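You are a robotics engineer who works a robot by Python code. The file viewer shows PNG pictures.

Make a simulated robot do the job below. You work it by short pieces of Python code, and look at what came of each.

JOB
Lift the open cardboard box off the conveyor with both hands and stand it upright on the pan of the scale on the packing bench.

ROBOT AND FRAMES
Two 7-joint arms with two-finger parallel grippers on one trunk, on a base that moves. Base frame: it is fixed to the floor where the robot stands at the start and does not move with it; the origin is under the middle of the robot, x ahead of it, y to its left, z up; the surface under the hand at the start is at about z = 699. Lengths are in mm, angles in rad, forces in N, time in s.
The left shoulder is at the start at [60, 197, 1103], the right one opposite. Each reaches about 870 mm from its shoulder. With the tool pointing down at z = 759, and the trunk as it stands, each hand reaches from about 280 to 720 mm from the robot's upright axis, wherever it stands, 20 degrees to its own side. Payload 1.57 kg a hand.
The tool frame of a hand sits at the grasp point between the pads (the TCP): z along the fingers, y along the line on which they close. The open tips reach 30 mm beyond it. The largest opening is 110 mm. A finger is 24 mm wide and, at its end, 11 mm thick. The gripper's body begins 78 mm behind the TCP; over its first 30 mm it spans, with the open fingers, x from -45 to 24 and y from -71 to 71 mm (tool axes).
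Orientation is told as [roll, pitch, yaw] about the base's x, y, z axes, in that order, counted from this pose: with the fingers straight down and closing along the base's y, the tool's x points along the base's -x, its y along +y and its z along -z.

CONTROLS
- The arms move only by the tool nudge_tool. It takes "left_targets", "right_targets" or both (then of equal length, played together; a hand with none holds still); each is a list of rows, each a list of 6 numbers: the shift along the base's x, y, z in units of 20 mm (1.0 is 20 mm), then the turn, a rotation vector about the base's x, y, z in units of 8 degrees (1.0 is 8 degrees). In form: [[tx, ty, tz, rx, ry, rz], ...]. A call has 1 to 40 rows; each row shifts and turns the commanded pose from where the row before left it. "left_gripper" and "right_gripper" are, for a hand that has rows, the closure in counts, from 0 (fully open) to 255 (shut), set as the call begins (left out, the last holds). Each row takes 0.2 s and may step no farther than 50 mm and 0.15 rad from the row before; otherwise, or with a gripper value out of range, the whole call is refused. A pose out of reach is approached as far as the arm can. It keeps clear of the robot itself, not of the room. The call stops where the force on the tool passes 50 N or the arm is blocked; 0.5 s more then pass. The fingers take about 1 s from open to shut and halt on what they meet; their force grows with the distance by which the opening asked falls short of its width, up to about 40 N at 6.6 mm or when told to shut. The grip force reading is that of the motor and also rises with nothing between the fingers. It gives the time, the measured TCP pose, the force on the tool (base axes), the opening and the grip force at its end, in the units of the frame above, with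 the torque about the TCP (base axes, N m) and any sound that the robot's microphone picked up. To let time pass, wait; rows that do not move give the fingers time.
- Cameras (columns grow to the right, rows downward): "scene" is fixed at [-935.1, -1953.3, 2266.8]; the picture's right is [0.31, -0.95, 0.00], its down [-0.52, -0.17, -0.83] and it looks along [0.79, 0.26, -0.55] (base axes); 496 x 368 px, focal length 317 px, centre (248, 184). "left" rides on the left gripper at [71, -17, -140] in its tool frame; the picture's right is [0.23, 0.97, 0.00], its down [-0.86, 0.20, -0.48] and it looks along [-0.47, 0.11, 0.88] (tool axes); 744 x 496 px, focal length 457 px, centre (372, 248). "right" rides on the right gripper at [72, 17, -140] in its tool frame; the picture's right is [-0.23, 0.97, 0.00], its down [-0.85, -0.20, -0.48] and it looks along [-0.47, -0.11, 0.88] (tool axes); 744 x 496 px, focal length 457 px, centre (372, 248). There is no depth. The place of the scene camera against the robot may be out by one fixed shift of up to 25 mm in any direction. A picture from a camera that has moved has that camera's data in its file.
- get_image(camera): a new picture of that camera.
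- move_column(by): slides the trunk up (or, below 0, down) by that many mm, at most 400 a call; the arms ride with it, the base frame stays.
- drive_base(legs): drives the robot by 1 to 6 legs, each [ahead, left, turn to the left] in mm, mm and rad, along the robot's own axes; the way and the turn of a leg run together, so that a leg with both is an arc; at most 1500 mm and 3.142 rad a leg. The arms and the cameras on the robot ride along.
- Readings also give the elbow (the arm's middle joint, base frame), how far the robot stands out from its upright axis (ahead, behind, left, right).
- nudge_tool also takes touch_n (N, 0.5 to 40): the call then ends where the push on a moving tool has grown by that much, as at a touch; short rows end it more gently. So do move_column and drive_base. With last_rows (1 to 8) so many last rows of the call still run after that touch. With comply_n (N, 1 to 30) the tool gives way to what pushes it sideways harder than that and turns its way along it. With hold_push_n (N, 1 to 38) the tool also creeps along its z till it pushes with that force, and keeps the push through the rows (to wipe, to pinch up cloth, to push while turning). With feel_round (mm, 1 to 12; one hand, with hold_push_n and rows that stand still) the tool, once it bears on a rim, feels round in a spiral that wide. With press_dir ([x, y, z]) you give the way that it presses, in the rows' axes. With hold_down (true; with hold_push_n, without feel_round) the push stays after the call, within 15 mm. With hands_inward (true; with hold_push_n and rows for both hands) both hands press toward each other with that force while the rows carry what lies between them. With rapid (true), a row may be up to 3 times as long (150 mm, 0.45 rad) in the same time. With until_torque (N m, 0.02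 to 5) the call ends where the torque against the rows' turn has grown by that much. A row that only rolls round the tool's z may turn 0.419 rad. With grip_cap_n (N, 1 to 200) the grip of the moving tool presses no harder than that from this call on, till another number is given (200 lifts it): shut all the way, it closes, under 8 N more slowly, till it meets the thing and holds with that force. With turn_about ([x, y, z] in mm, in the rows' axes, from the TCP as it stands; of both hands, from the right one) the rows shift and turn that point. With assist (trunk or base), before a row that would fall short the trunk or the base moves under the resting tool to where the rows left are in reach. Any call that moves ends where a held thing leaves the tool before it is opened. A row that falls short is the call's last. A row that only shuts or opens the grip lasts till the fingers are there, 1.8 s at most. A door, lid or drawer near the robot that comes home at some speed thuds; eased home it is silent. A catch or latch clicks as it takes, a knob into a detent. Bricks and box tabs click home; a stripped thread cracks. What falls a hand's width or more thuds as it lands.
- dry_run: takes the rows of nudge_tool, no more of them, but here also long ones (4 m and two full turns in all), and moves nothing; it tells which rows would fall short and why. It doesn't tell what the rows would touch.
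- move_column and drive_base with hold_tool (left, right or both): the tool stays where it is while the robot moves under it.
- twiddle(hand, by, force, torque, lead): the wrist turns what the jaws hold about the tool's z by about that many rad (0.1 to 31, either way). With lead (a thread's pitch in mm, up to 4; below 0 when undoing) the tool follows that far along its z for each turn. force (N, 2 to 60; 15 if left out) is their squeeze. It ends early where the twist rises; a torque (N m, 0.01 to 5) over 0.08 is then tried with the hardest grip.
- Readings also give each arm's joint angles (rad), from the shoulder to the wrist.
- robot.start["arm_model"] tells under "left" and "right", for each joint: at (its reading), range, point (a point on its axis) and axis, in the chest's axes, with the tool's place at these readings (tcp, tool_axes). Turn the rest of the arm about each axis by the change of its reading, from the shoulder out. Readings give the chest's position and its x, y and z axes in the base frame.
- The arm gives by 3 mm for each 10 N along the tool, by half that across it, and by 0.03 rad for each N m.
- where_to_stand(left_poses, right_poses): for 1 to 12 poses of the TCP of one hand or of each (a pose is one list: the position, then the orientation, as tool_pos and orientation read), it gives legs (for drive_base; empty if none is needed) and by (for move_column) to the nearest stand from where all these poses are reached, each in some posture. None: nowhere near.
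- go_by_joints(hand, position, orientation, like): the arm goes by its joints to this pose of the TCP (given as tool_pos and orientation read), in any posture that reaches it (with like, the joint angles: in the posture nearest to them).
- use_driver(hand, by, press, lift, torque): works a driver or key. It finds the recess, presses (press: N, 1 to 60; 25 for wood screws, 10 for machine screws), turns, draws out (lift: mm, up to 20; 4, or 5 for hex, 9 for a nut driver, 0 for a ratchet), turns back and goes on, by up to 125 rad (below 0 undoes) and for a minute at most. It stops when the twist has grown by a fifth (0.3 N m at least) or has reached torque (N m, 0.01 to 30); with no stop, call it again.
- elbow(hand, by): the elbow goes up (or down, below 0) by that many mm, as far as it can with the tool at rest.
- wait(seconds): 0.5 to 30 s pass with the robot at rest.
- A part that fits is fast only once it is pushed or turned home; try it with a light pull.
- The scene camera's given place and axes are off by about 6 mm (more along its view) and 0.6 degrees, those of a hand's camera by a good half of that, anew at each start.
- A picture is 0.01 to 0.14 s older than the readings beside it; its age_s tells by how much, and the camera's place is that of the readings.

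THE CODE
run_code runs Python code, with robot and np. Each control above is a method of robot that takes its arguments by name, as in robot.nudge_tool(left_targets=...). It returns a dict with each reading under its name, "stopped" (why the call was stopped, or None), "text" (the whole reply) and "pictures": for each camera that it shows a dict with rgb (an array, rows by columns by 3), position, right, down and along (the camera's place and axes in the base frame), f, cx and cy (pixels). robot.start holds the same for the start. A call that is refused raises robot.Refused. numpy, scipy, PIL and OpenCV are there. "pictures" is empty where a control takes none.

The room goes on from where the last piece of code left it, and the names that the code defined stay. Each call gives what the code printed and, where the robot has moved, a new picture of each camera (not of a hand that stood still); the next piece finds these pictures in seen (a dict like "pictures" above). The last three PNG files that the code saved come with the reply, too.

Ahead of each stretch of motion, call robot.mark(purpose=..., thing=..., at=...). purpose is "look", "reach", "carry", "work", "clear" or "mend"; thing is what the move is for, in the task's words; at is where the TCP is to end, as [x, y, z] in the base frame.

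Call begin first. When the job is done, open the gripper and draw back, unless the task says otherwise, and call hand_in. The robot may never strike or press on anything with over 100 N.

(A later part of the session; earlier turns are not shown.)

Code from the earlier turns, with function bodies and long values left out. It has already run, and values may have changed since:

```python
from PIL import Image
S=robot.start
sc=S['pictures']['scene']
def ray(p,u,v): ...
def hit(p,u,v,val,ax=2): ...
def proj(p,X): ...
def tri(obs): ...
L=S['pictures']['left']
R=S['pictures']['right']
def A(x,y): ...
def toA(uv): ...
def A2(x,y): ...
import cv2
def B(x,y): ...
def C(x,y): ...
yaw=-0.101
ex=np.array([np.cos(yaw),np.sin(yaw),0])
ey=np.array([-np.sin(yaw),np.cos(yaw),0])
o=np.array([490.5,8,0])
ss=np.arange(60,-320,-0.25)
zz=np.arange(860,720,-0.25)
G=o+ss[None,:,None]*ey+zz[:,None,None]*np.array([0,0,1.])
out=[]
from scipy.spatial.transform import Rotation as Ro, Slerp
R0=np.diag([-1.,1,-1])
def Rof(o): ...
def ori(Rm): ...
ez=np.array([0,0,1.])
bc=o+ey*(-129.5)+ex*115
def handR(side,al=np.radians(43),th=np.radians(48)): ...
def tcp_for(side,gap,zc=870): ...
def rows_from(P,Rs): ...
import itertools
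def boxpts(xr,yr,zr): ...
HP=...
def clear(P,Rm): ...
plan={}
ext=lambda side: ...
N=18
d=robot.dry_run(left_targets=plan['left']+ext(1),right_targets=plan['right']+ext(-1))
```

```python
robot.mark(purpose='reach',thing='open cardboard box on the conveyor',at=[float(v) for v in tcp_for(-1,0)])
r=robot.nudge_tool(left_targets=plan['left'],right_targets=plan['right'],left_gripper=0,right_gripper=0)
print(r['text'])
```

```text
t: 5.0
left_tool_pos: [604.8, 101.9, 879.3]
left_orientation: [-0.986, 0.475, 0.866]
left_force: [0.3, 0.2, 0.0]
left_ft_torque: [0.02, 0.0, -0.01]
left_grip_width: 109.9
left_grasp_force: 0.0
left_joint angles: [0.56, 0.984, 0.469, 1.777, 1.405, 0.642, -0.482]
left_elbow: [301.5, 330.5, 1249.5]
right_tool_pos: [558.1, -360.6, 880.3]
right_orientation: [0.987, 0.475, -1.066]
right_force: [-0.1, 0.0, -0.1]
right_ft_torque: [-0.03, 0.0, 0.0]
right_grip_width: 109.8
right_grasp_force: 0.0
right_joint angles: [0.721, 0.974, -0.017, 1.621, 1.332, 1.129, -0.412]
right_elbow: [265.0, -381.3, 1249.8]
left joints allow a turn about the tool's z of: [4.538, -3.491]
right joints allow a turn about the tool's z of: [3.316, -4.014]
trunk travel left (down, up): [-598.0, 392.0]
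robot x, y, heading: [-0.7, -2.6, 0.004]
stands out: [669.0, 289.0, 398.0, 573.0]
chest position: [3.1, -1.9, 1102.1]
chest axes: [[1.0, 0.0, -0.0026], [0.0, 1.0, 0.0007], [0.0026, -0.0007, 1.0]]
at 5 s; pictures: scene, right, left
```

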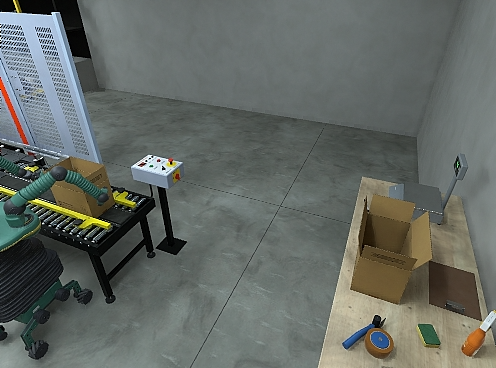

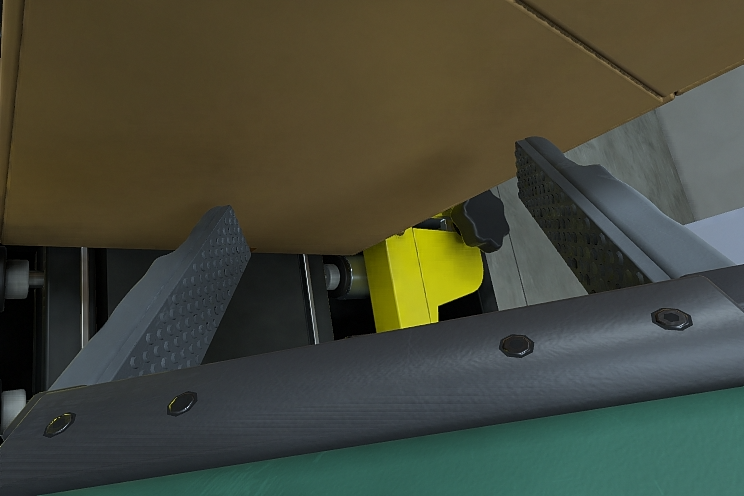

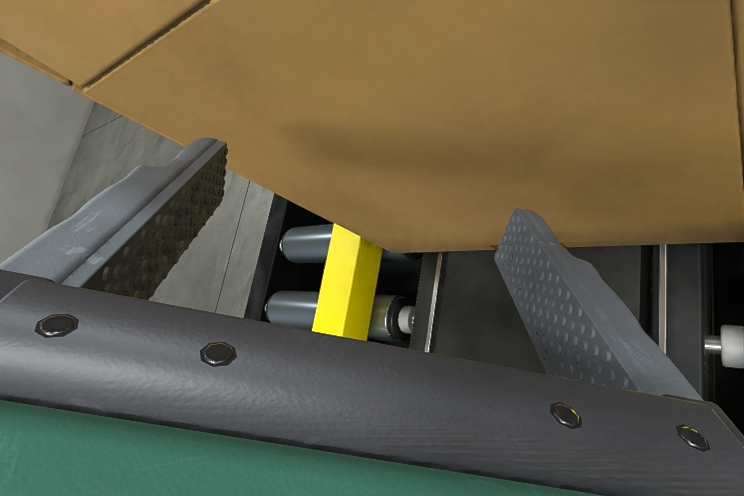

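```python
L1=seen['left'];R1=seen['right']
def bf(P): d=np.array(P)-bc; return np.array([d@ex,d@ey,d[2]])
def hitp(p,u,v,P0,n):
    o_,d=ray(p,u,v); return o_+d*((P0-o_)@n)/(d@n)
print('R bottom',bf(hit(R1,0,244,700)),bf(hit(R1,352,255,700)))
print('L bottom',bf(hit(L1,744,242,700)),bf(hit(L1,394,253,700)))
for p,side,pts in ((R1,-1,[(2,244),(2,5),(352,255),(668,100),(512,0)]),(L1,1,[(744,242),(740,0),(394,253),(78,90),(205,0)])):
    print([bf(hitp(p,u,v,bc+side*178*ey,ey)) for u,v in pts])
Image.fromarray(seen['scene']['rgb']).crop((0,130,160,260)).resize((1280,1040),Image.BICUBIC).save('a.png')
```

```text
R bottom [-108.5 -178.4  700. ] [ 123.2 -177.2  700. ]
L bottom [-108.7  180.1  700. ] [122.4 179.2 700. ]
[array([-107.6, -178. ,  699. ]), array([-112.4, -178. ,  879.4]), array([ 121.2, -178. ,  702.5]), array([ 121.8, -178. ,  946.1]), array([   0.4, -178. ,  944. ])]
[array([-108.6,  178. ,  693.8]), array([-111.9,  178. ,  878.4]), array([125.1, 178. , 696.5]), array([123.2, 178. , 948. ]), array([ 14.7, 178. , 947.7])]
at 5 s; pictures: a.png
```

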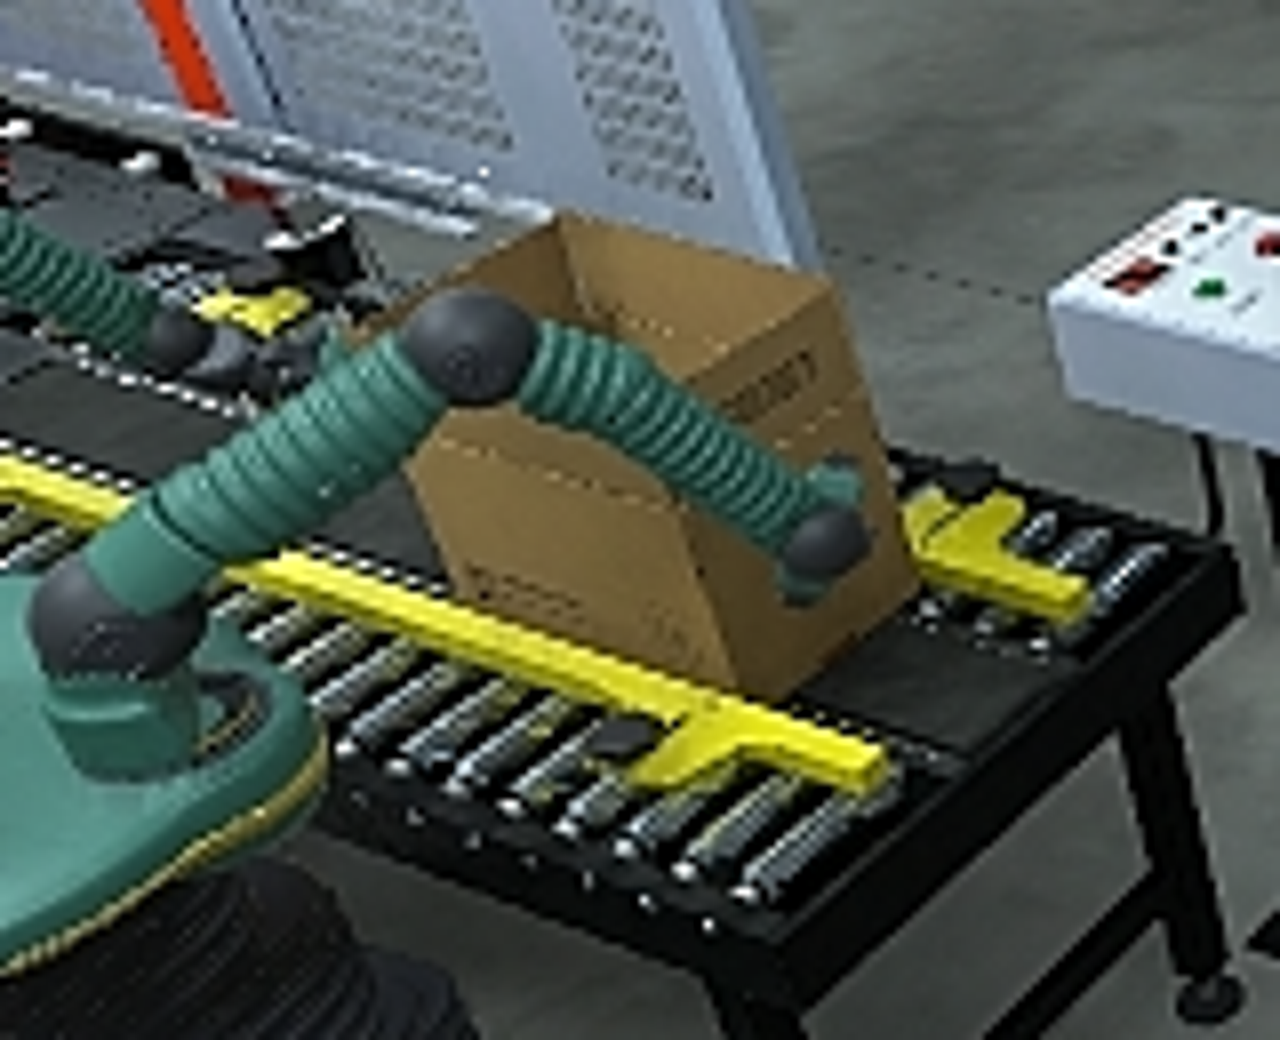

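```python
def lin(d,n,ease=True):
    t=np.linspace(0,1,n+1); s=(0.3*t+0.7*(3*t**2-2*t**3)) if ease else t
    return [[float(v) for v in np.array(d)*k/20]+[0,0,0] for k in np.diff(s)]
def show(r):
    for k in ('stopped','t','left_tool_pos','left_orientation','left_force','left_ft_torque','right_tool_pos','right_orientation','right_force','right_ft_torque','robot x, y, heading','trunk travel left (down, up)'): print(k,r.get(k))
r=robot.nudge_tool(left_targets=lin(6*ex-24*ey,5,False),right_targets=lin(6*ex+21*ey,5,False),touch_n=4)
show(r)
mid=lambda r:[float(v) for v in (np.array(r['left_tool_pos'])-np.array(r['right_tool_pos']))/2]
Z=[[0]*6]
r=robot.nudge_tool(left_targets=Z*8,right_targets=Z*8,hold_push_n=20,hands_inward=True,turn_about=mid(r))
print(r['text'])
```

```text
stopped None
t 6.5
left_tool_pos [608.5, 77.2, 880.3]
left_orientation [-0.986, 0.475, 0.866]
left_force [0.4, 0.2, 0.2]
left_ft_torque [0.01, 0.0, 0.03]
right_tool_pos [566.4, -340.1, 880.6]
right_orientation [0.987, 0.475, -1.066]
right_force [0.3, 0.0, 0.4]
right_ft_torque [-0.03, -0.01, 0.0]
robot x, y, heading [-0.7, -2.6, 0.004]
trunk travel left (down, up) [-598.0, 392.0]
t: 8.2
left_tool_pos: [607.6, 74.5, 879.2]
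left_orientation: [-0.974, 0.462, 0.89]
left_force: [1.3, 19.9, -0.2]
left_mean force: [1.28, 14.74, 0.21]
left_ft_torque: [0.28, -0.02, 0.11]
left_grip_width: 109.9
left_grasp_force: 0.0
left_joint angles: [0.527, 0.986, 0.517, 1.794, 1.497, 0.557, -0.543]
left_elbow: [308.7, 323.6, 1249.6]
right_tool_pos: [564.9, -337.2, 879.0]
right_orientation: [0.977, 0.461, -1.09]
right_force: [-2.6, -20.5, -0.8]
right_mean force: [-1.79, -15.45, -0.06]
right_ft_torque: [-0.18, 0.06, -0.21]
right_grip_width: 109.8
right_grasp_force: 0.1
right_joint angles: [0.691, 0.941, 0.01, 1.689, 1.382, 1.058, -0.442]
right_elbow: [271.7, -370.1, 1259.3]
left joints allow a turn about the tool's z of: [4.538, -3.491]
right joints allow a turn about the tool's z of: [3.316, -2.618]
trunk travel left (down, up): [-598.0, 392.0]
robot x, y, heading: [-0.7, -2.6, 0.004]
stands out: [674.0, 289.0, 390.0, 547.0]
chest position: [2.9, -2.0, 1102.1]
chest axes: [[1.0, 0.0, -0.0025], [0.0, 1.0, 0.0009], [0.0025, -0.0009, 1.0]]
at 8 s; pictures: scene, right, left
```

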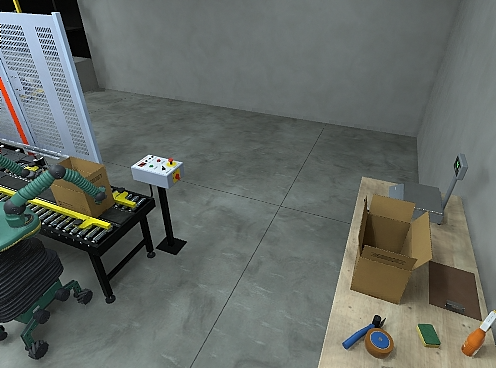

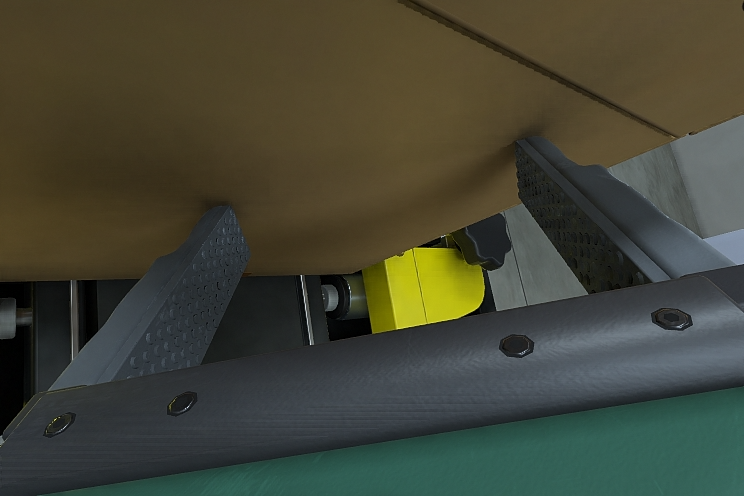

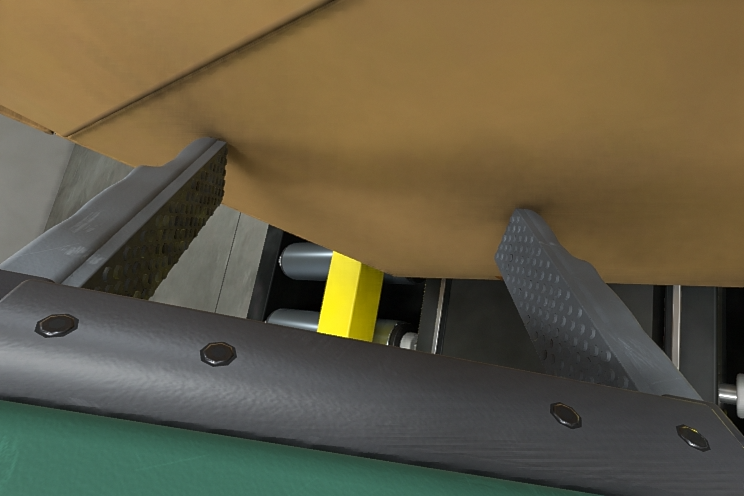

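```python
L2=seen['left'];R2=seen['right'];r_grip=r
robot.mark(purpose='carry',thing='open cardboard box',at=[565,-337,1260])
r=robot.nudge_tool(left_targets=lin(30*ez,6),right_targets=lin(30*ez,6),hold_push_n=20,hands_inward=True,turn_about=mid(r))
print(r['text'])
```

```text
t: 9.9
left_tool_pos: [607.6, 75.0, 910.6]
left_orientation: [-0.971, 0.462, 0.896]
left_force: [2.7, 20.5, -1.6]
left_ft_torque: [0.31, 0.09, 0.13]
left_grip_width: 109.8
left_grasp_force: 0.0
left_joint angles: [0.531, 0.902, 0.524, 1.824, 1.468, 0.564, -0.457]
left_elbow: [294.4, 314.5, 1269.8]
right_tool_pos: [563.9, -337.8, 910.3]
right_orientation: [0.976, 0.459, -1.091]
right_force: [-2.6, -20.3, -1.6]
right_ft_torque: [-0.25, 0.05, -0.22]
right_grip_width: 109.7
right_grasp_force: 0.1
right_joint angles: [0.688, 0.859, 0.005, 1.721, 1.358, 1.066, -0.387]
right_elbow: [260.9, -360.1, 1280.3]
left joints allow a turn about the tool's z of: [4.712, -3.316]
right joints allow a turn about the tool's z of: [3.316, -2.618]
trunk travel left (down, up): [-598.0, 392.0]
robot x, y, heading: [-0.7, -2.6, 0.004]
stands out: [674.0, 289.0, 382.0, 545.0]
chest position: [3.3, -1.9, 1102.0]
chest axes: [[1.0, 0.0, -0.0028], [0.0, 1.0, 0.0007], [0.0028, -0.0007, 1.0]]
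at 10 s; pictures: scene, right, left
```

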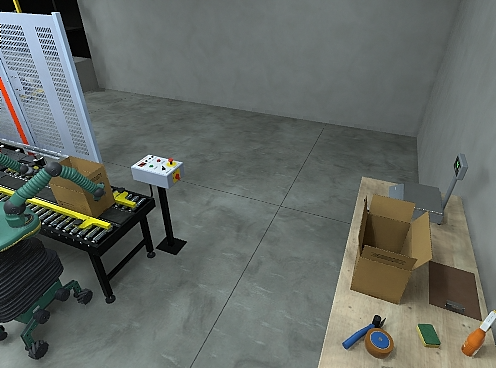

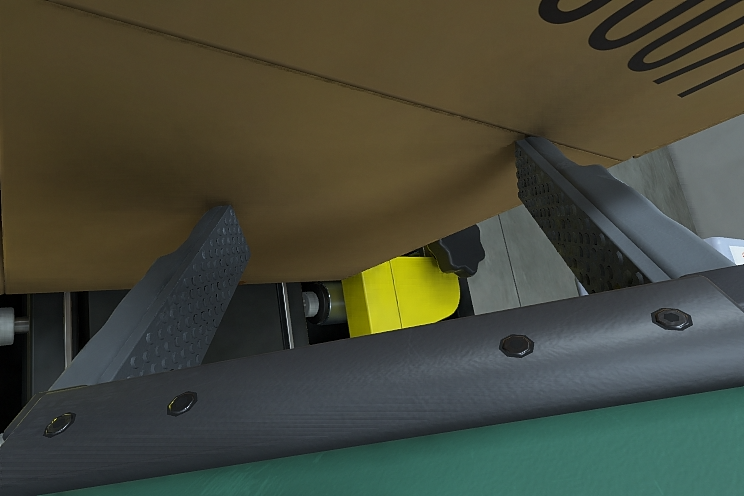

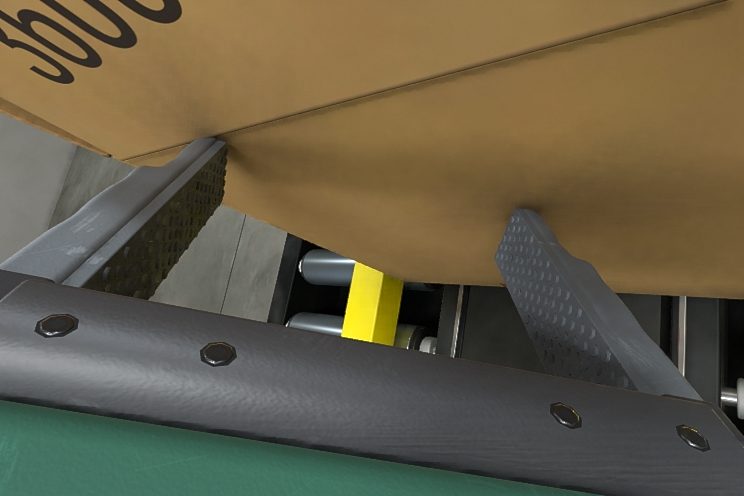

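```python
L3=seen['left'];R3=seen['right']
for p,side,pts in ((R2,-1,[(0,280),(345,274),(678,138),(400,0)]),(R3,-1,[(3,293),(342,280),(624,161),(75,0)]),(L2,1,[(744,286),(400,277),(66,137),(333,0)]),(L3,1,[(744,299),(403,281),(124,161),(728,2)])):
    print([bf(hitp(p,u,v,bc+side*178.5*ey,ey)) for u,v in pts])
a=robot.get_image(camera='left')['pictures']['left'];b=robot.get_image(camera='right')['pictures']['right']
Image.fromarray(np.hstack([a['rgb'][90:260,100:330],b['rgb'][90:260,430:660]])).resize((1840,680),Image.BICUBIC).save('a.png')
Image.fromarray(np.hstack([a['rgb'][160:330,420:650],b['rgb'][160:330,110:340]])).resize((1840,680),Image.BICUBIC).save('b.png')
```

```text
[array([-103.9, -178.5,  713.3]), array([ 106.1, -178.5,  713.5]), array([ 115. , -178.5,  946.5]), array([ -46.5, -178.5,  944.7])]
[array([-102. , -178.5,  711. ]), array([ 121.5, -178.5,  718.2]), array([ 114.7, -178.5,  954.4]), array([ -98.1, -178.5,  947.8])]
[array([-101.8,  178.5,  699.2]), array([118. , 178.5, 699.6]), array([118.5, 178.5, 947.5]), array([-41.8, 178.5, 946.9])]
[array([-101.5,  178.5,  699.6]), array([126.1, 178.5, 713.1]), array([118.5, 178.5, 952.8]), array([-103.8,  178.5,  943.9])]
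at 10 s; pictures: a.png, b.png
```

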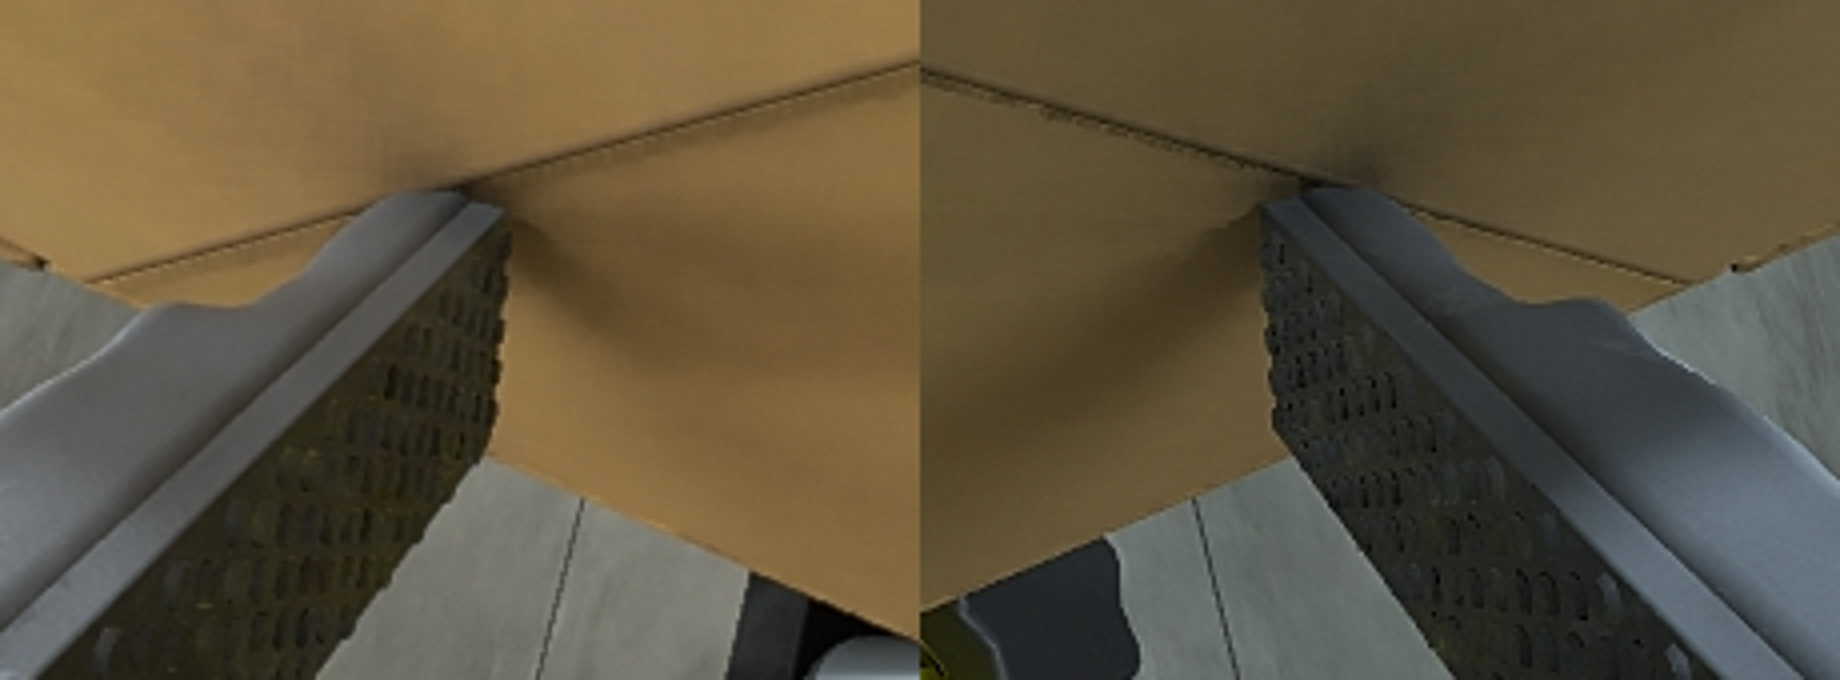

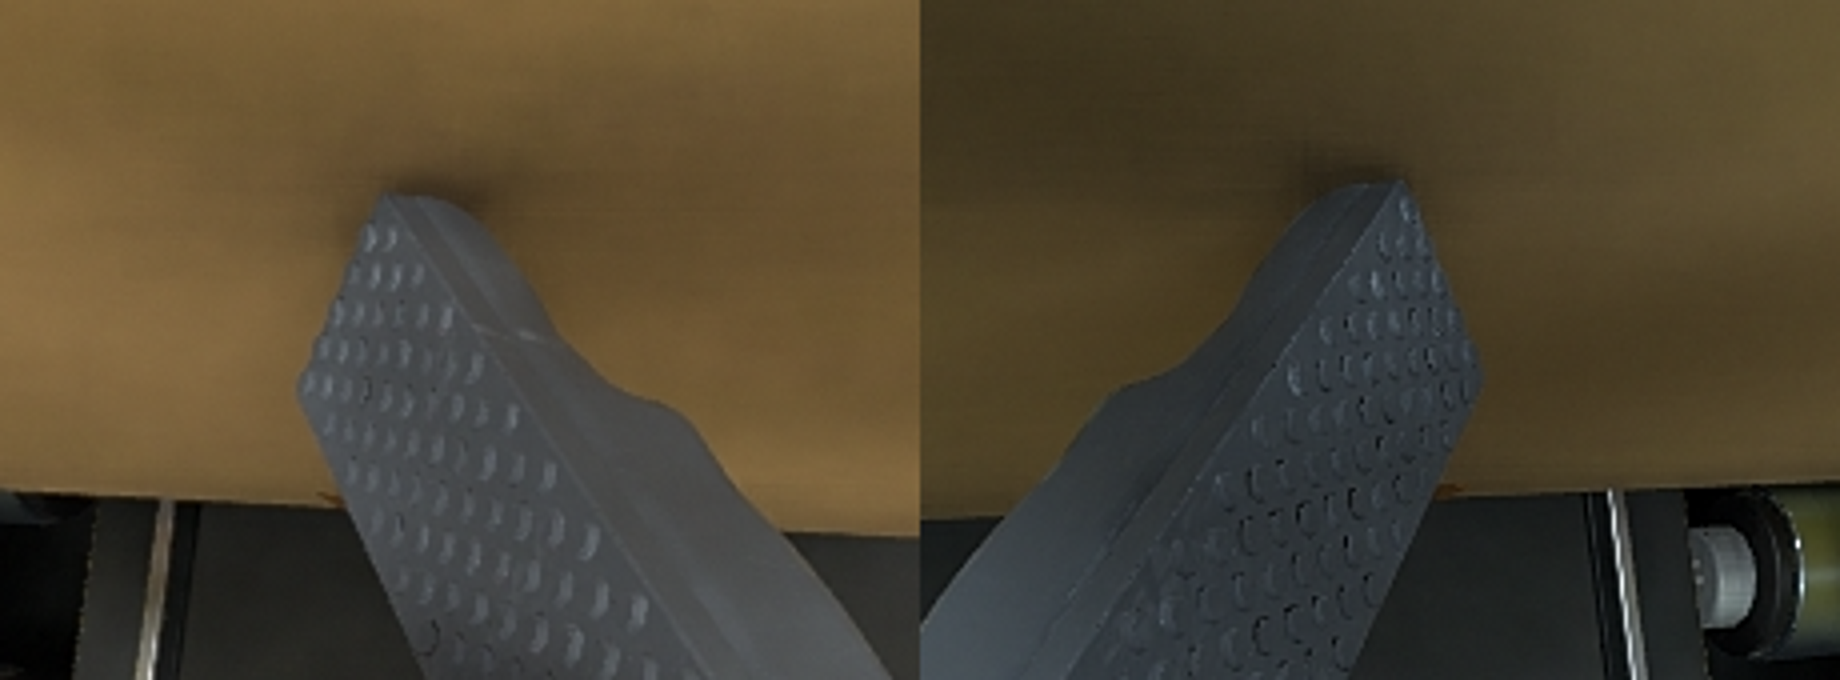

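```python
print(r['pictures'].keys())
r_lift=r
w=robot.wait(seconds=1.0); print(w['text'])
a2=robot.get_image(camera='left')['pictures']['left'];b2=robot.get_image(camera='right')['pictures']['right'];s2=robot.get_image(camera='scene')['pictures']['scene']
ims=[]
for l_,r_ in ([(r['pictures']['left'],r['pictures']['right'])] if 'left' in r['pictures'] else [])+[(L3,R3),(a2,b2)]:
    ims.append(np.hstack([l_['rgb'][:400],r_['rgb'][:400]]))
Image.fromarray(np.vstack(ims)).save('a.png')
Image.fromarray(np.hstack([r_grip['pictures']['scene']['rgb'][145:235,40:130],s2['rgb'][145:235,40:130]])).resize((1800,900),Image.BICUBIC).save('b.png')
```

```text
dict_keys([])
t: 10.9
left_tool_pos: [607.7, 74.9, 910.6]
left_orientation: [-0.971, 0.462, 0.896]
left_force: [2.2, 20.6, -1.4]
left_mean force: [1.99, 20.83, -1.36]
left_ft_torque: [0.29, 0.04, 0.19]
left_grip_width: 109.8
left_grasp_force: 0.0
left_joint angles: [0.531, 0.902, 0.524, 1.824, 1.468, 0.564, -0.456]
left_elbow: [294.4, 314.5, 1269.8]
right_tool_pos: [564.0, -337.8, 910.2]
right_orientation: [0.976, 0.459, -1.091]
right_force: [-1.9, -20.8, -1.2]
right_mean force: [-2.03, -20.59, -1.51]
right_ft_torque: [-0.26, 0.1, -0.17]
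right_grip_width: 109.7
right_grasp_force: 0.0
right_joint angles: [0.688, 0.859, 0.005, 1.721, 1.358, 1.068, -0.387]
right_elbow: [261.5, -362.9, 1277.4]
trunk travel left (down, up): [-598.0, 392.0]
robot x, y, heading: [-0.7, -2.6, 0.004]
stands out: [674.0, 289.0, 382.0, 545.0]
chest position: [3.4, -2.0, 1102.0]
chest axes: [[1.0, 0.0, -0.0029], [0.0, 1.0, 0.0008], [0.0029, -0.0008, 1.0]]
Traceback (most recent call last):
  File "code13", line 10, in <module>
    Image.fromarray(np.hstack([r_grip['pictures']['scene']['rgb'][145:235,40:130],s2['rgb'][145:235,40:130]])).resize((1800,900),Image.BICUBIC).save('b.png')
                               ~~~~~~~~~~~~~~~~~~^^^^^^^^^
KeyError: 'scene'
at 11 s; pictures: scene, a.png
```

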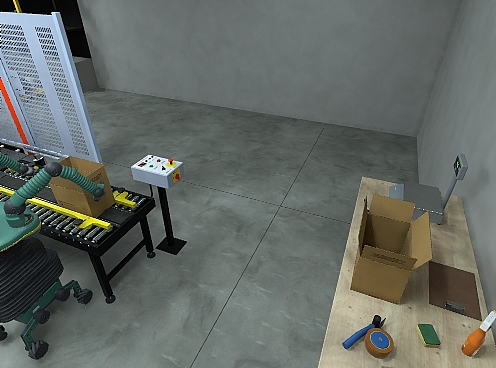

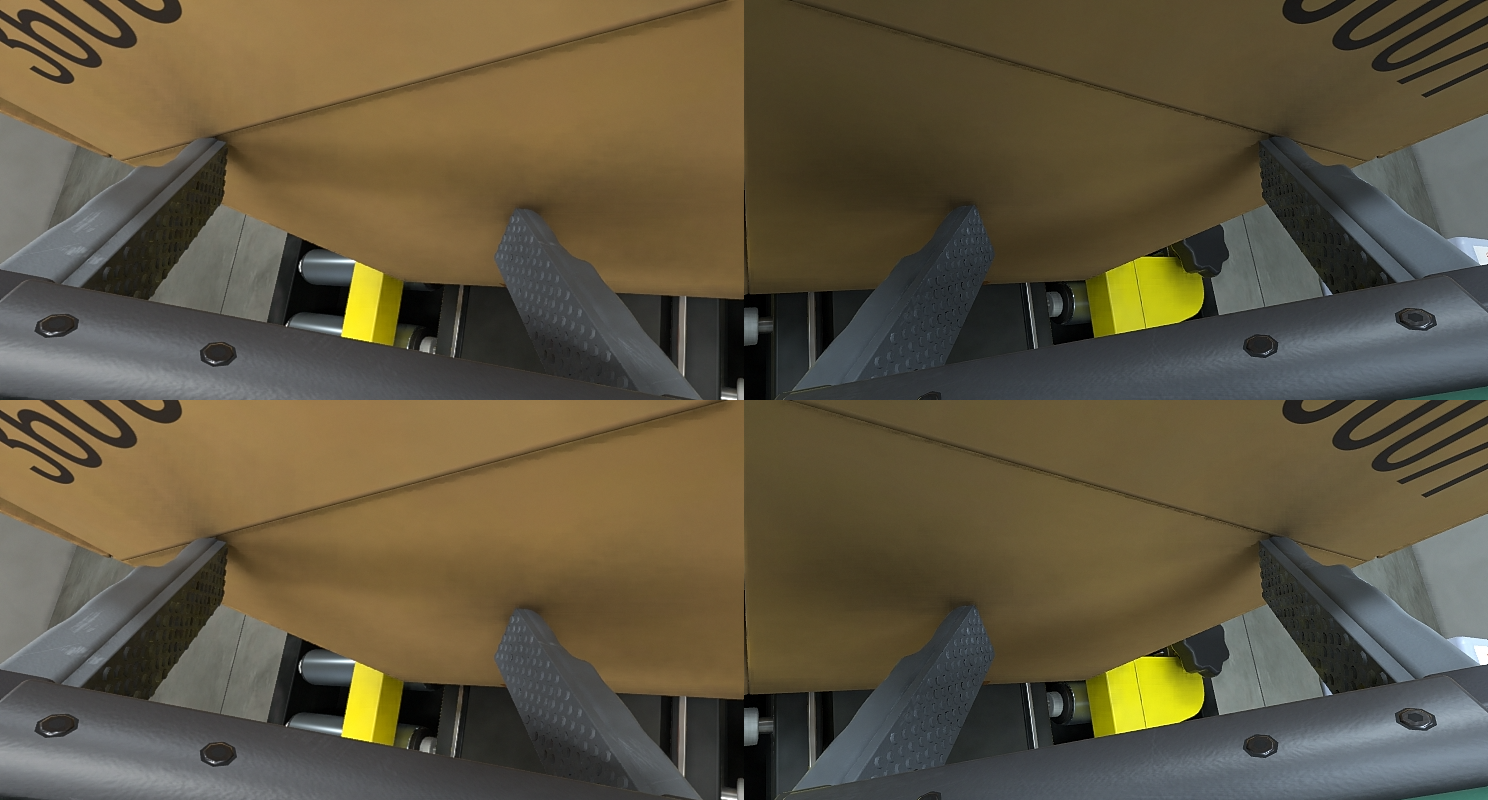

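```python
robot.mark(purpose='mend',thing='open cardboard box',at=[564,-338,901])
r=robot.move_column(by=-9,touch_n=8); show(r)
```

```text
stopped None
t 12.0
left_tool_pos [607.7, 74.2, 901.4]
left_orientation [-0.972, 0.461, 0.89]
left_force [2.1, 21.4, 0.0]
left_ft_torque [0.27, -0.06, 0.14]
right_tool_pos [563.3, -336.6, 902.2]
right_orientation [0.978, 0.462, -1.093]
right_force [-1.6, -21.3, 0.5]
right_ft_torque [-0.18, 0.03, -0.24]
robot x, y, heading [-0.7, -2.6, 0.004]
trunk travel left (down, up) [-589.0, 401.0]
at 12 s; pictures: scene, right, left
```

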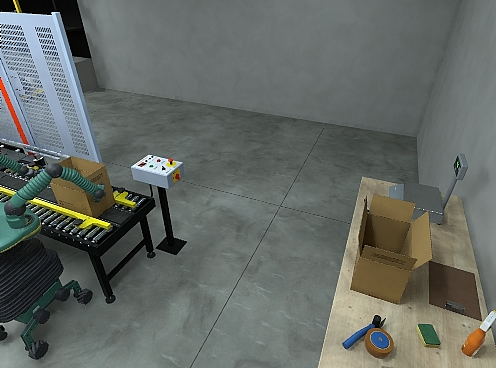

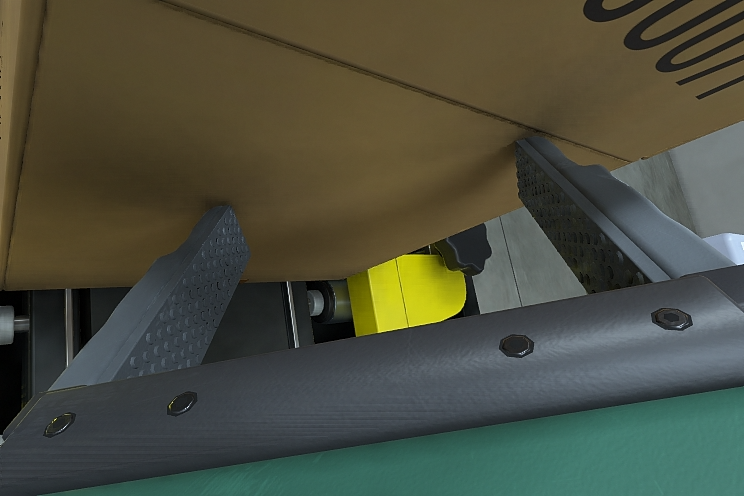

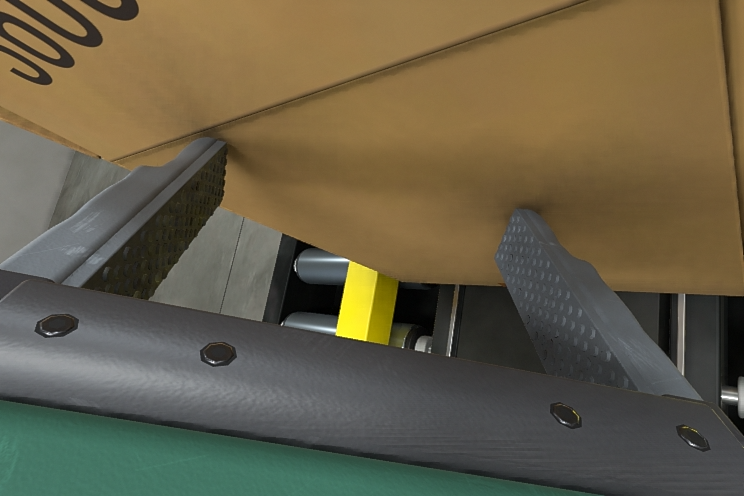

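```python
L4=seen['left'];R4=seen['right']
for p,side,pts in ((R4,-1,[(634,162),(158,0),(43,0),(6,290)]),(L4,1,[(113,161),(588,0),(720,0),(744,270)])):
    print([bf(hitp(p,u,v,bc+side*178.5*ey,ey)) for u,v in pts])
print(bf(hit(R4,5,290,700)),bf(hit(R4,345,279,700)),bf(hit(L4,744,296,700)),bf(hit(L4,398,281,700)))
def pinchR(th=np.radians(25)):
    z=np.sin(th)*ex-np.cos(th)*ez; return np.column_stack([np.cross(ey,z),ey,z])
# clearance against the four thin walls+flaps
def clear2(P,Rm,cx=8):
    W=P+HPd@Rm.T-bc; X=np.c_[W@ex-cx,W@ey,W[:,2]-880]; best=1e9
    for c,h in (((0,178,0),(114,2,181)),((0,-178,0),(114,2,181)),((114,0,0),(2,178,184)),((-114,0,0),(2,178,184))):
        q=np.abs(X-c)-h; best=min(best,(np.linalg.norm(np.maximum(q,0),axis=1)+np.minimum(q.max(1),0)).min())
    return best
def bp(xr,yr,zr): return np.array(list(itertools.product(*[np.linspace(a,b,max(2,int((b-a)/8)+1)) for a,b in (xr,yr,zr)])))
HPd=np.vstack([bp((-12,12),(55,68),(-78,30)),bp((-12,12),(-68,-55),(-78,30)),bp((-45,24),(-71,71),(-140,-78)),bp((-45,45),(-45,45),(-280,-140)),bp((50,95),(-42,42),(-165,-128))])
def bez(pts,a):
    pts=[np.array(p,float) for p in pts]
    while len(pts)>1: pts=[(1-a)*p+a*q for p,q in zip(pts[:-1],pts[1:])]
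    return pts[0]
for nm,side in (('left',1),('right',-1)):
    p0=np.array(r[nm+'_tool_pos'])-side*ey*4;r0=handR(side)
    p3=bc+8*ex+side*178*ey+1115*ez; r3=pinchR()
    ctrl=[p0,p0+side*ey*90,p0+side*ey*90+ez*200,p3+side*ey*100+ez*25,p3]
    def path(N):
        t=np.linspace(0,1,N+1); s=0.5*t+0.5*(3*t**2-2*t**3)
        sr=np.clip((s-0.08)/0.85,0,1); sr=0.5*sr+0.5*(3*sr**2-2*sr**3)
        return [bez(ctrl,a) for a in s],Slerp([0,1],Ro.from_matrix([r0,r3]))(sr).as_matrix()
    plan[nm]=rows_from(*path(18))
    print(nm,[round(clear2(a,b)) for a,b in zip(*path(30))],np.linalg.norm(np.array(plan[nm])[:,:3],axis=1).max()*20,np.linalg.norm(np.array(plan[nm])[:,3:],axis=1).max())
e2=[[0,0,-5,0,0,0],list(ex*130/20)+[0,0,0],[0,0,-4,0,0,0],[0,0,7,0,0,0]]
d=robot.dry_run(left_targets=plan['left']+e2,right_targets=plan['right']+e2); print(d['text'])
```

```text
[array([ 122.6, -178.5,  947.3]), array([ -84.8, -178.5,  945.2]), array([-100.7, -178.5,  936.6]), array([ -99.1, -178.5,  715.7])]
[array([123.4, 178.5, 947.2]), array([-83.8, 178.5, 945.8]), array([-102.1,  178.5,  935.9]), array([-101.8,  178.5,  755.1])]
[ -99.1 -175.   700. ] [ 133.9 -174.1  700. ] [-100.7  178.9  700. ] [135.7 177.  700. ]
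left [0, 0, 7, 15, 22, 27, 32, 36, 38, 40, 40, 40, 38, 36, 33, 29, 28, 28, 29, 31, 32, 33, 32, 32, 32, 33, 35, 40, 45, 51, 57] 26.308552445219004 1.1631043070415747
right [-2, -1, 6, 14, 21, 26, 31, 35, 37, 39, 39, 39, 37, 35, 32, 29, 27, 28, 29, 31, 32, 33, 32, 32, 32, 33, 35, 40, 45, 51, 57] 26.26481933757139 1.163104307041574
left hand would fall short: row 22 (row 22: the arm is stretched; short by 48.0 mm and 0.0 rad; the last pose is in reach with the trunk moved by 50.0 mm; with assist the robot looks for a place from which the rows are in reach)
at 12 s; pictures: scene
```

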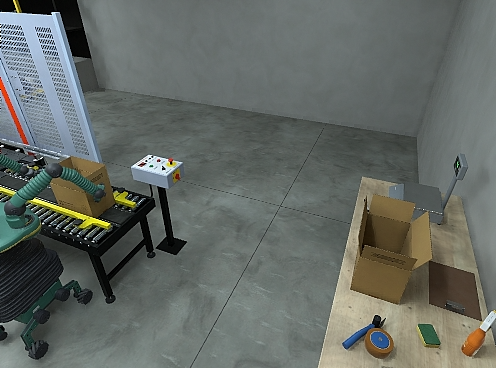

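```python
RP=pinchR(np.radians(30))
for nm,side in (('left',1),('right',-1)):
    p0=np.array(r[nm+'_tool_pos'])-side*ey*4;r0=handR(side)
    p3=bc+8*ex+side*178*ey+1115*ez; r3=RP
    ctrl=[p0,p0+side*ey*90,p0+side*ey*90+ez*200,p3+side*ey*100+ez*25,p3]
    plan[nm]=rows_from(*path(21))
    print(nm,min([round(clear2(a,b,12)) for a,b in zip(*path(30))][5:]),np.linalg.norm(np.array(plan[nm])[:,3:],axis=1).max())
robot.mark(purpose='mend',thing='open cardboard box',at=[float(v) for v in bc+12*ex-178*ey+1025*ez])
r=robot.nudge_tool(left_targets=plan['left'],right_targets=plan['right']); print(r['text'])
```

```text
left 27 1.0126111569290803
right 26 1.012611156929081
t: 16.7
left_tool_pos: [617.1, 36.8, 1114.7]
left_orientation: [0.002, -0.521, -0.099]
left_force: [-0.9, 1.1, 0.7]
left_ft_torque: [0.02, 0.0, -0.03]
left_grip_width: 109.9
left_grasp_force: 0.0
left_joint angles: [-0.295, 0.389, 0.045, 1.428, -0.183, 0.822, 0.325]
left_elbow: [205.2, 150.2, 1371.1]
right_tool_pos: [584.7, -304.2, 1115.0]
right_orientation: [-0.003, -0.527, -0.105]
right_force: [0.7, -0.6, 0.3]
right_ft_torque: [0.01, 0.01, 0.03]
right_grip_width: 109.8
right_grasp_force: 0.0
right_joint angles: [0.073, 0.237, -0.182, 1.653, 0.162, 0.737, -0.225]
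right_elbow: [167.0, -211.4, 1388.4]
left joints allow a turn about the tool's z of: [3.665, -1.92]
right joints allow a turn about the tool's z of: [3.491, -2.967]
trunk travel left (down, up): [-589.0, 401.0]
robot x, y, heading: [-0.7, -2.6, 0.004]
stands out: [649.0, 289.0, 280.0, 375.0]
chest position: [1.9, -0.9, 1095.3]
chest axes: [[1.0, 0.0, -0.0022], [0.0, 1.0, 0.0008], [0.0022, -0.0008, 1.0]]
at 17 s; pictures: scene, right, left
```

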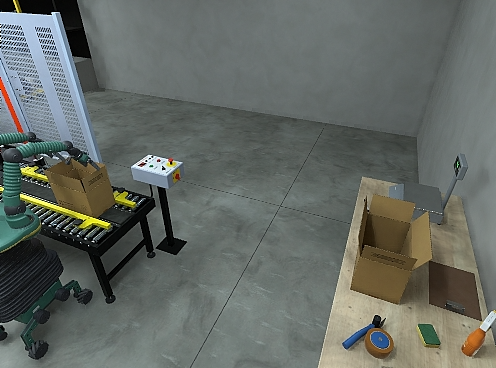

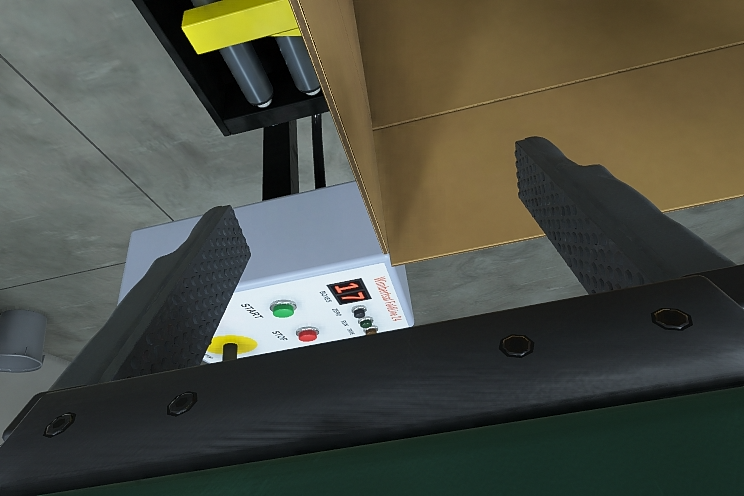

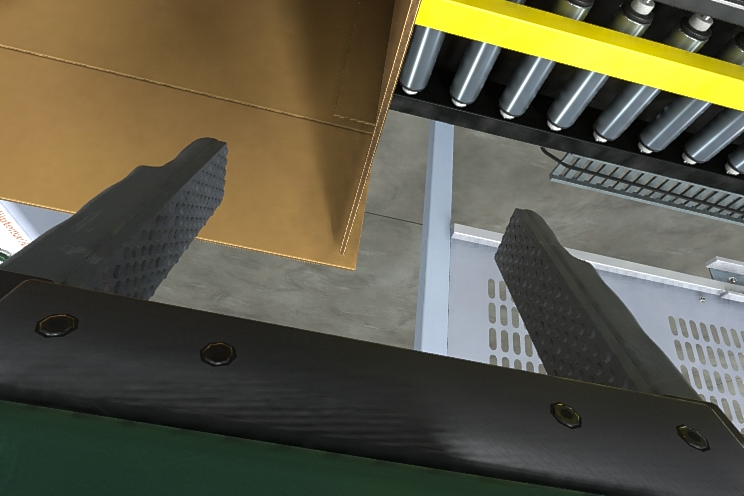

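```python
L5=seen['left'];R5=seen['right']
print('tcp',bf(r['left_tool_pos']),bf(r['right_tool_pos']),'cams',bf(L5['position']),bf(R5['position']))
print('hinge far',[bf(hit(R5,u,v,949)) for u,v in [(373,129),(744,42)]],[bf(hit(L5,u,v,949)) for u,v in [(372,133),(0,46)]])
for X in (120,125):
    print(X,'R endflap tip',bf(hitp(R5,386,254,bc+X*ex,ex)),'far flap tip',bf(hitp(R5,391,266,bc+X*ex,ex)),'L endflap tip',bf(hitp(L5,342,254,bc+X*ex,ex)),'far flap tip',bf(hitp(L5,356,270,bc+X*ex,ex)))
print('top edges',bf(hit(R5,294,0,1058)),bf(hit(R5,386,254,1058)),bf(hit(L5,415,0,1058)),bf(hit(L5,342,254,1058)))
Image.fromarray(seen['scene']['rgb']).crop((0,120,160,250)).resize((1280,1040),Image.BICUBIC).save('a.png')
```

```text
tcp [   8.1  170.9 1114.7] [  10.2 -171.6 1115. ] cams [-123.2  155.  1202.3] [-122.2 -153.6 1198.5]
hinge far [array([ 117.1, -173. ,  949. ]), array([117.7,  82.7, 949. ])] [array([120.4, 176. , 949. ]), array([121.3, -85.5, 949. ])]
120 R endflap tip [ 120.  -177.7 1054. ] far flap tip [ 120.  -175.8 1063. ] L endflap tip [ 120.   169.4 1057.5] far flap tip [ 120.   179.5 1066.6]
125 R endflap tip [ 125.  -178.2 1051. ] far flap tip [ 125.  -176.2 1060.2] L endflap tip [ 125.   169.7 1054.5] far flap tip [ 125.   180.1 1063.8]
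top edges [ -46.7 -177.3 1058. ] [ 113.3 -177.  1058. ] [ -43.9  168.6 1058. ] [ 119.1  169.4 1058. ]
at 17 s; pictures: a.png
```

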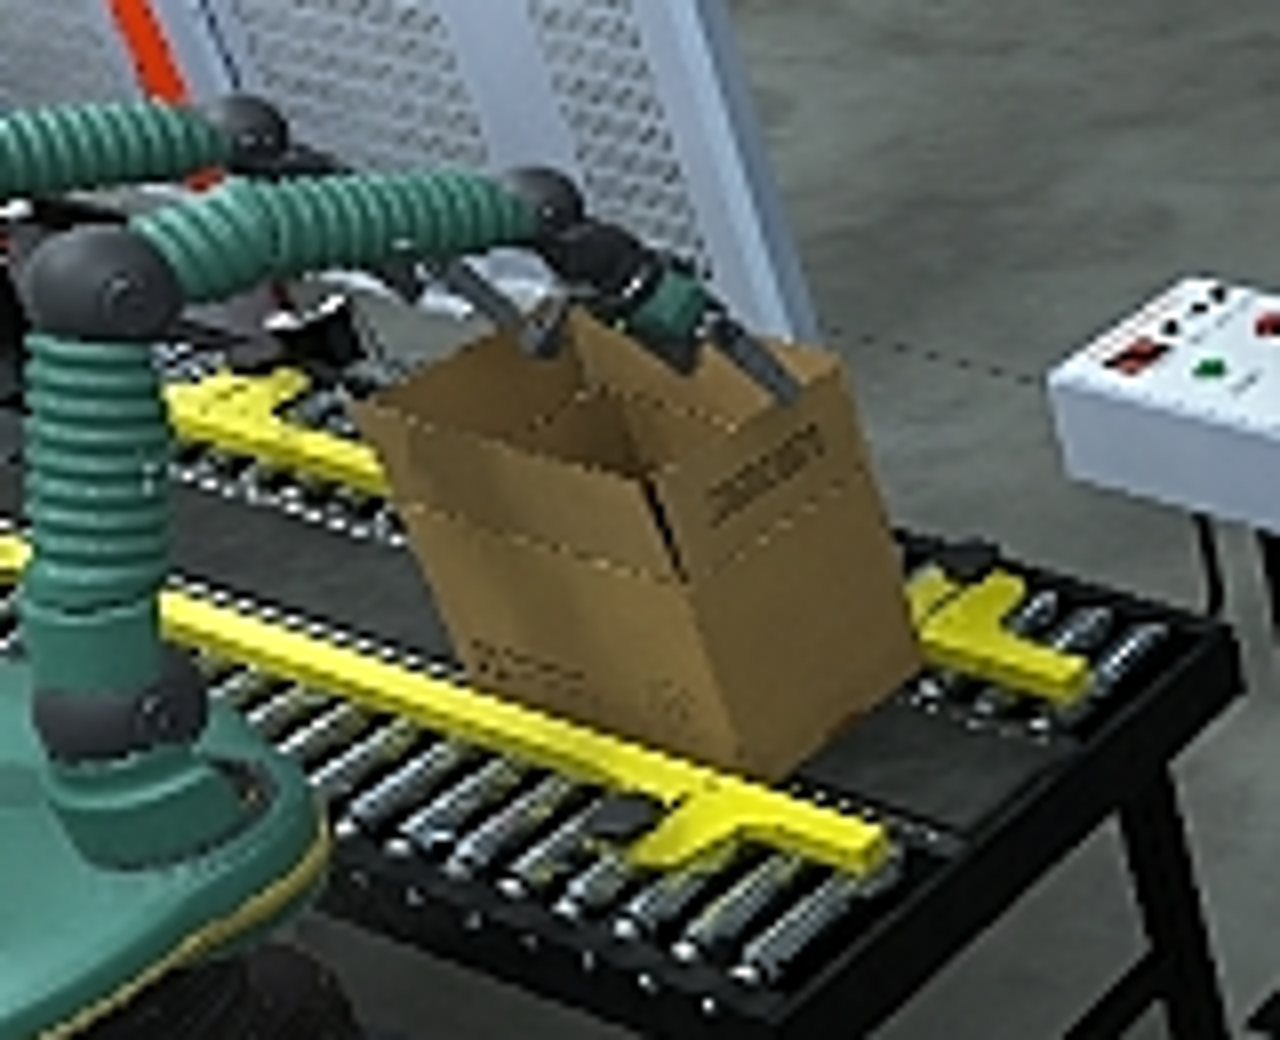

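```python
tl=bc+9*ex+176.5*ey+1026*ez; tr=bc+9*ex-175.5*ey+1026*ez
robot.mark(purpose='reach',thing='open cardboard box',at=[float(v) for v in tr])
r=robot.nudge_tool(left_targets=lin(tl-r['left_tool_pos'],8),right_targets=lin(tr-r['right_tool_pos'],8),left_gripper=150,right_gripper=150); show(r)
if not r['stopped'] and np.abs(r['left_force']).max()<3 and np.abs(r['right_force']).max()<3:
    r=robot.nudge_tool(left_targets=Z*3,right_targets=Z*3,left_gripper=255,right_gripper=255); print(r['text'])
```

```text
stopped None
t 18.7
left_tool_pos [619.6, 42.9, 1026.4]
left_orientation [-0.003, -0.522, -0.099]
left_force [-0.6, 0.6, -0.3]
left_ft_torque [0.03, 0.04, 0.0]
right_tool_pos [583.9, -307.0, 1025.5]
right_orientation [0.002, -0.521, -0.105]
right_force [-0.9, 0.2, 0.9]
right_ft_torque [0.0, 0.0, 0.0]
robot x, y, heading [-0.7, -2.6, 0.004]
trunk travel left (down, up) [-589.0, 401.0]
t: 19.9
left_tool_pos: [618.0, 44.1, 1026.2]
left_orientation: [0.008, -0.521, -0.102]
left_force: [0.2, 3.1, 0.6]
left_mean force: [0.37, 1.48, 0.22]
left_ft_torque: [0.18, -0.05, -0.09]
left_grip_width: 2.9
left_grasp_force: 39.9
left_joint angles: [-0.302, 0.461, 0.014, 1.614, -0.22, 0.564, 0.368]
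left_elbow: [223.9, 146.5, 1359.3]
right_tool_pos: [583.5, -309.4, 1025.9]
right_orientation: [-0.003, -0.522, -0.102]
right_force: [-0.5, -2.8, 0.2]
right_mean force: [-0.23, -1.41, 0.35]
right_ft_torque: [-0.14, -0.01, 0.07]
right_grip_width: 3.3
right_grasp_force: 40.1
right_joint angles: [0.124, 0.332, -0.138, 1.822, 0.243, 0.482, -0.326]
right_elbow: [191.6, -215.3, 1377.1]
left joints allow a turn about the tool's z of: [3.84, -1.396]
right joints allow a turn about the tool's z of: [3.84, -3.665]
trunk travel left (down, up): [-589.0, 401.0]
robot x, y, heading: [-0.7, -2.6, 0.004]
stands out: [645.0, 289.0, 280.0, 363.0]
chest position: [2.0, -0.9, 1095.3]
chest axes: [[1.0, 0.0, -0.0023], [0.0, 1.0, 0.0008], [0.0023, -0.0008, 1.0]]
at 20 s; pictures: scene, right, left
```

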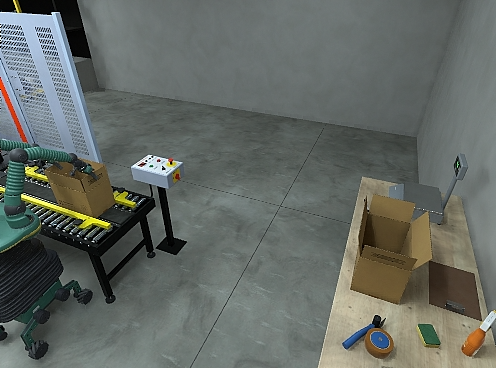

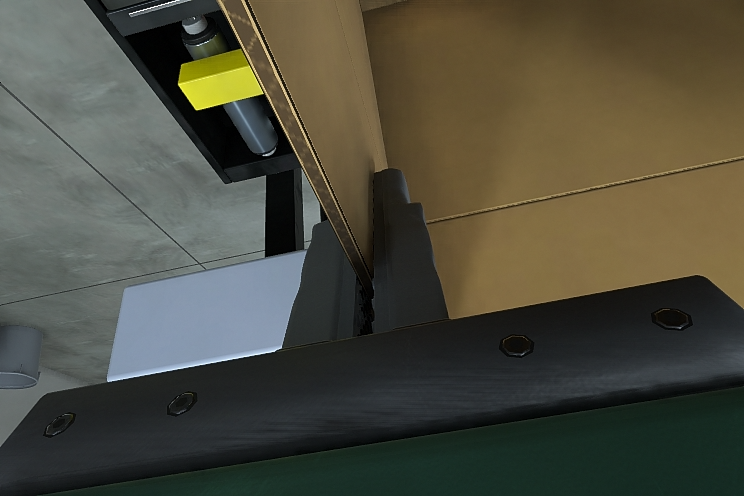

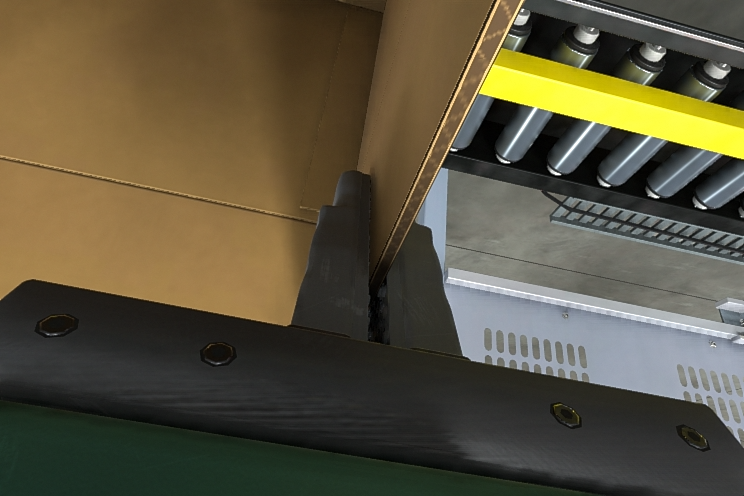

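```python
L6=seen['left'];R6=seen['right'];r_p=r
robot.mark(purpose='carry',thing='open cardboard box',at=[583.5,-309,1410])
r=robot.move_column(by=70); show(r); print(r['left_grip_width'],r['right_grip_width'])
```

```text
stopped None
t 21.4
left_tool_pos [620.1, 43.7, 1095.9]
left_orientation [0.007, -0.525, -0.104]
left_force [-0.5, 3.4, -0.7]
left_ft_torque [0.24, -0.04, -0.07]
right_tool_pos [584.6, -308.8, 1094.7]
right_orientation [-0.01, -0.52, -0.096]
right_force [-0.4, -2.7, -1.9]
right_ft_torque [-0.28, 0.06, 0.05]
robot x, y, heading [-0.7, -2.6, 0.004]
trunk travel left (down, up) [-659.0, 331.0]
2.9 3.3
at 21 s; pictures: scene, right, left
```

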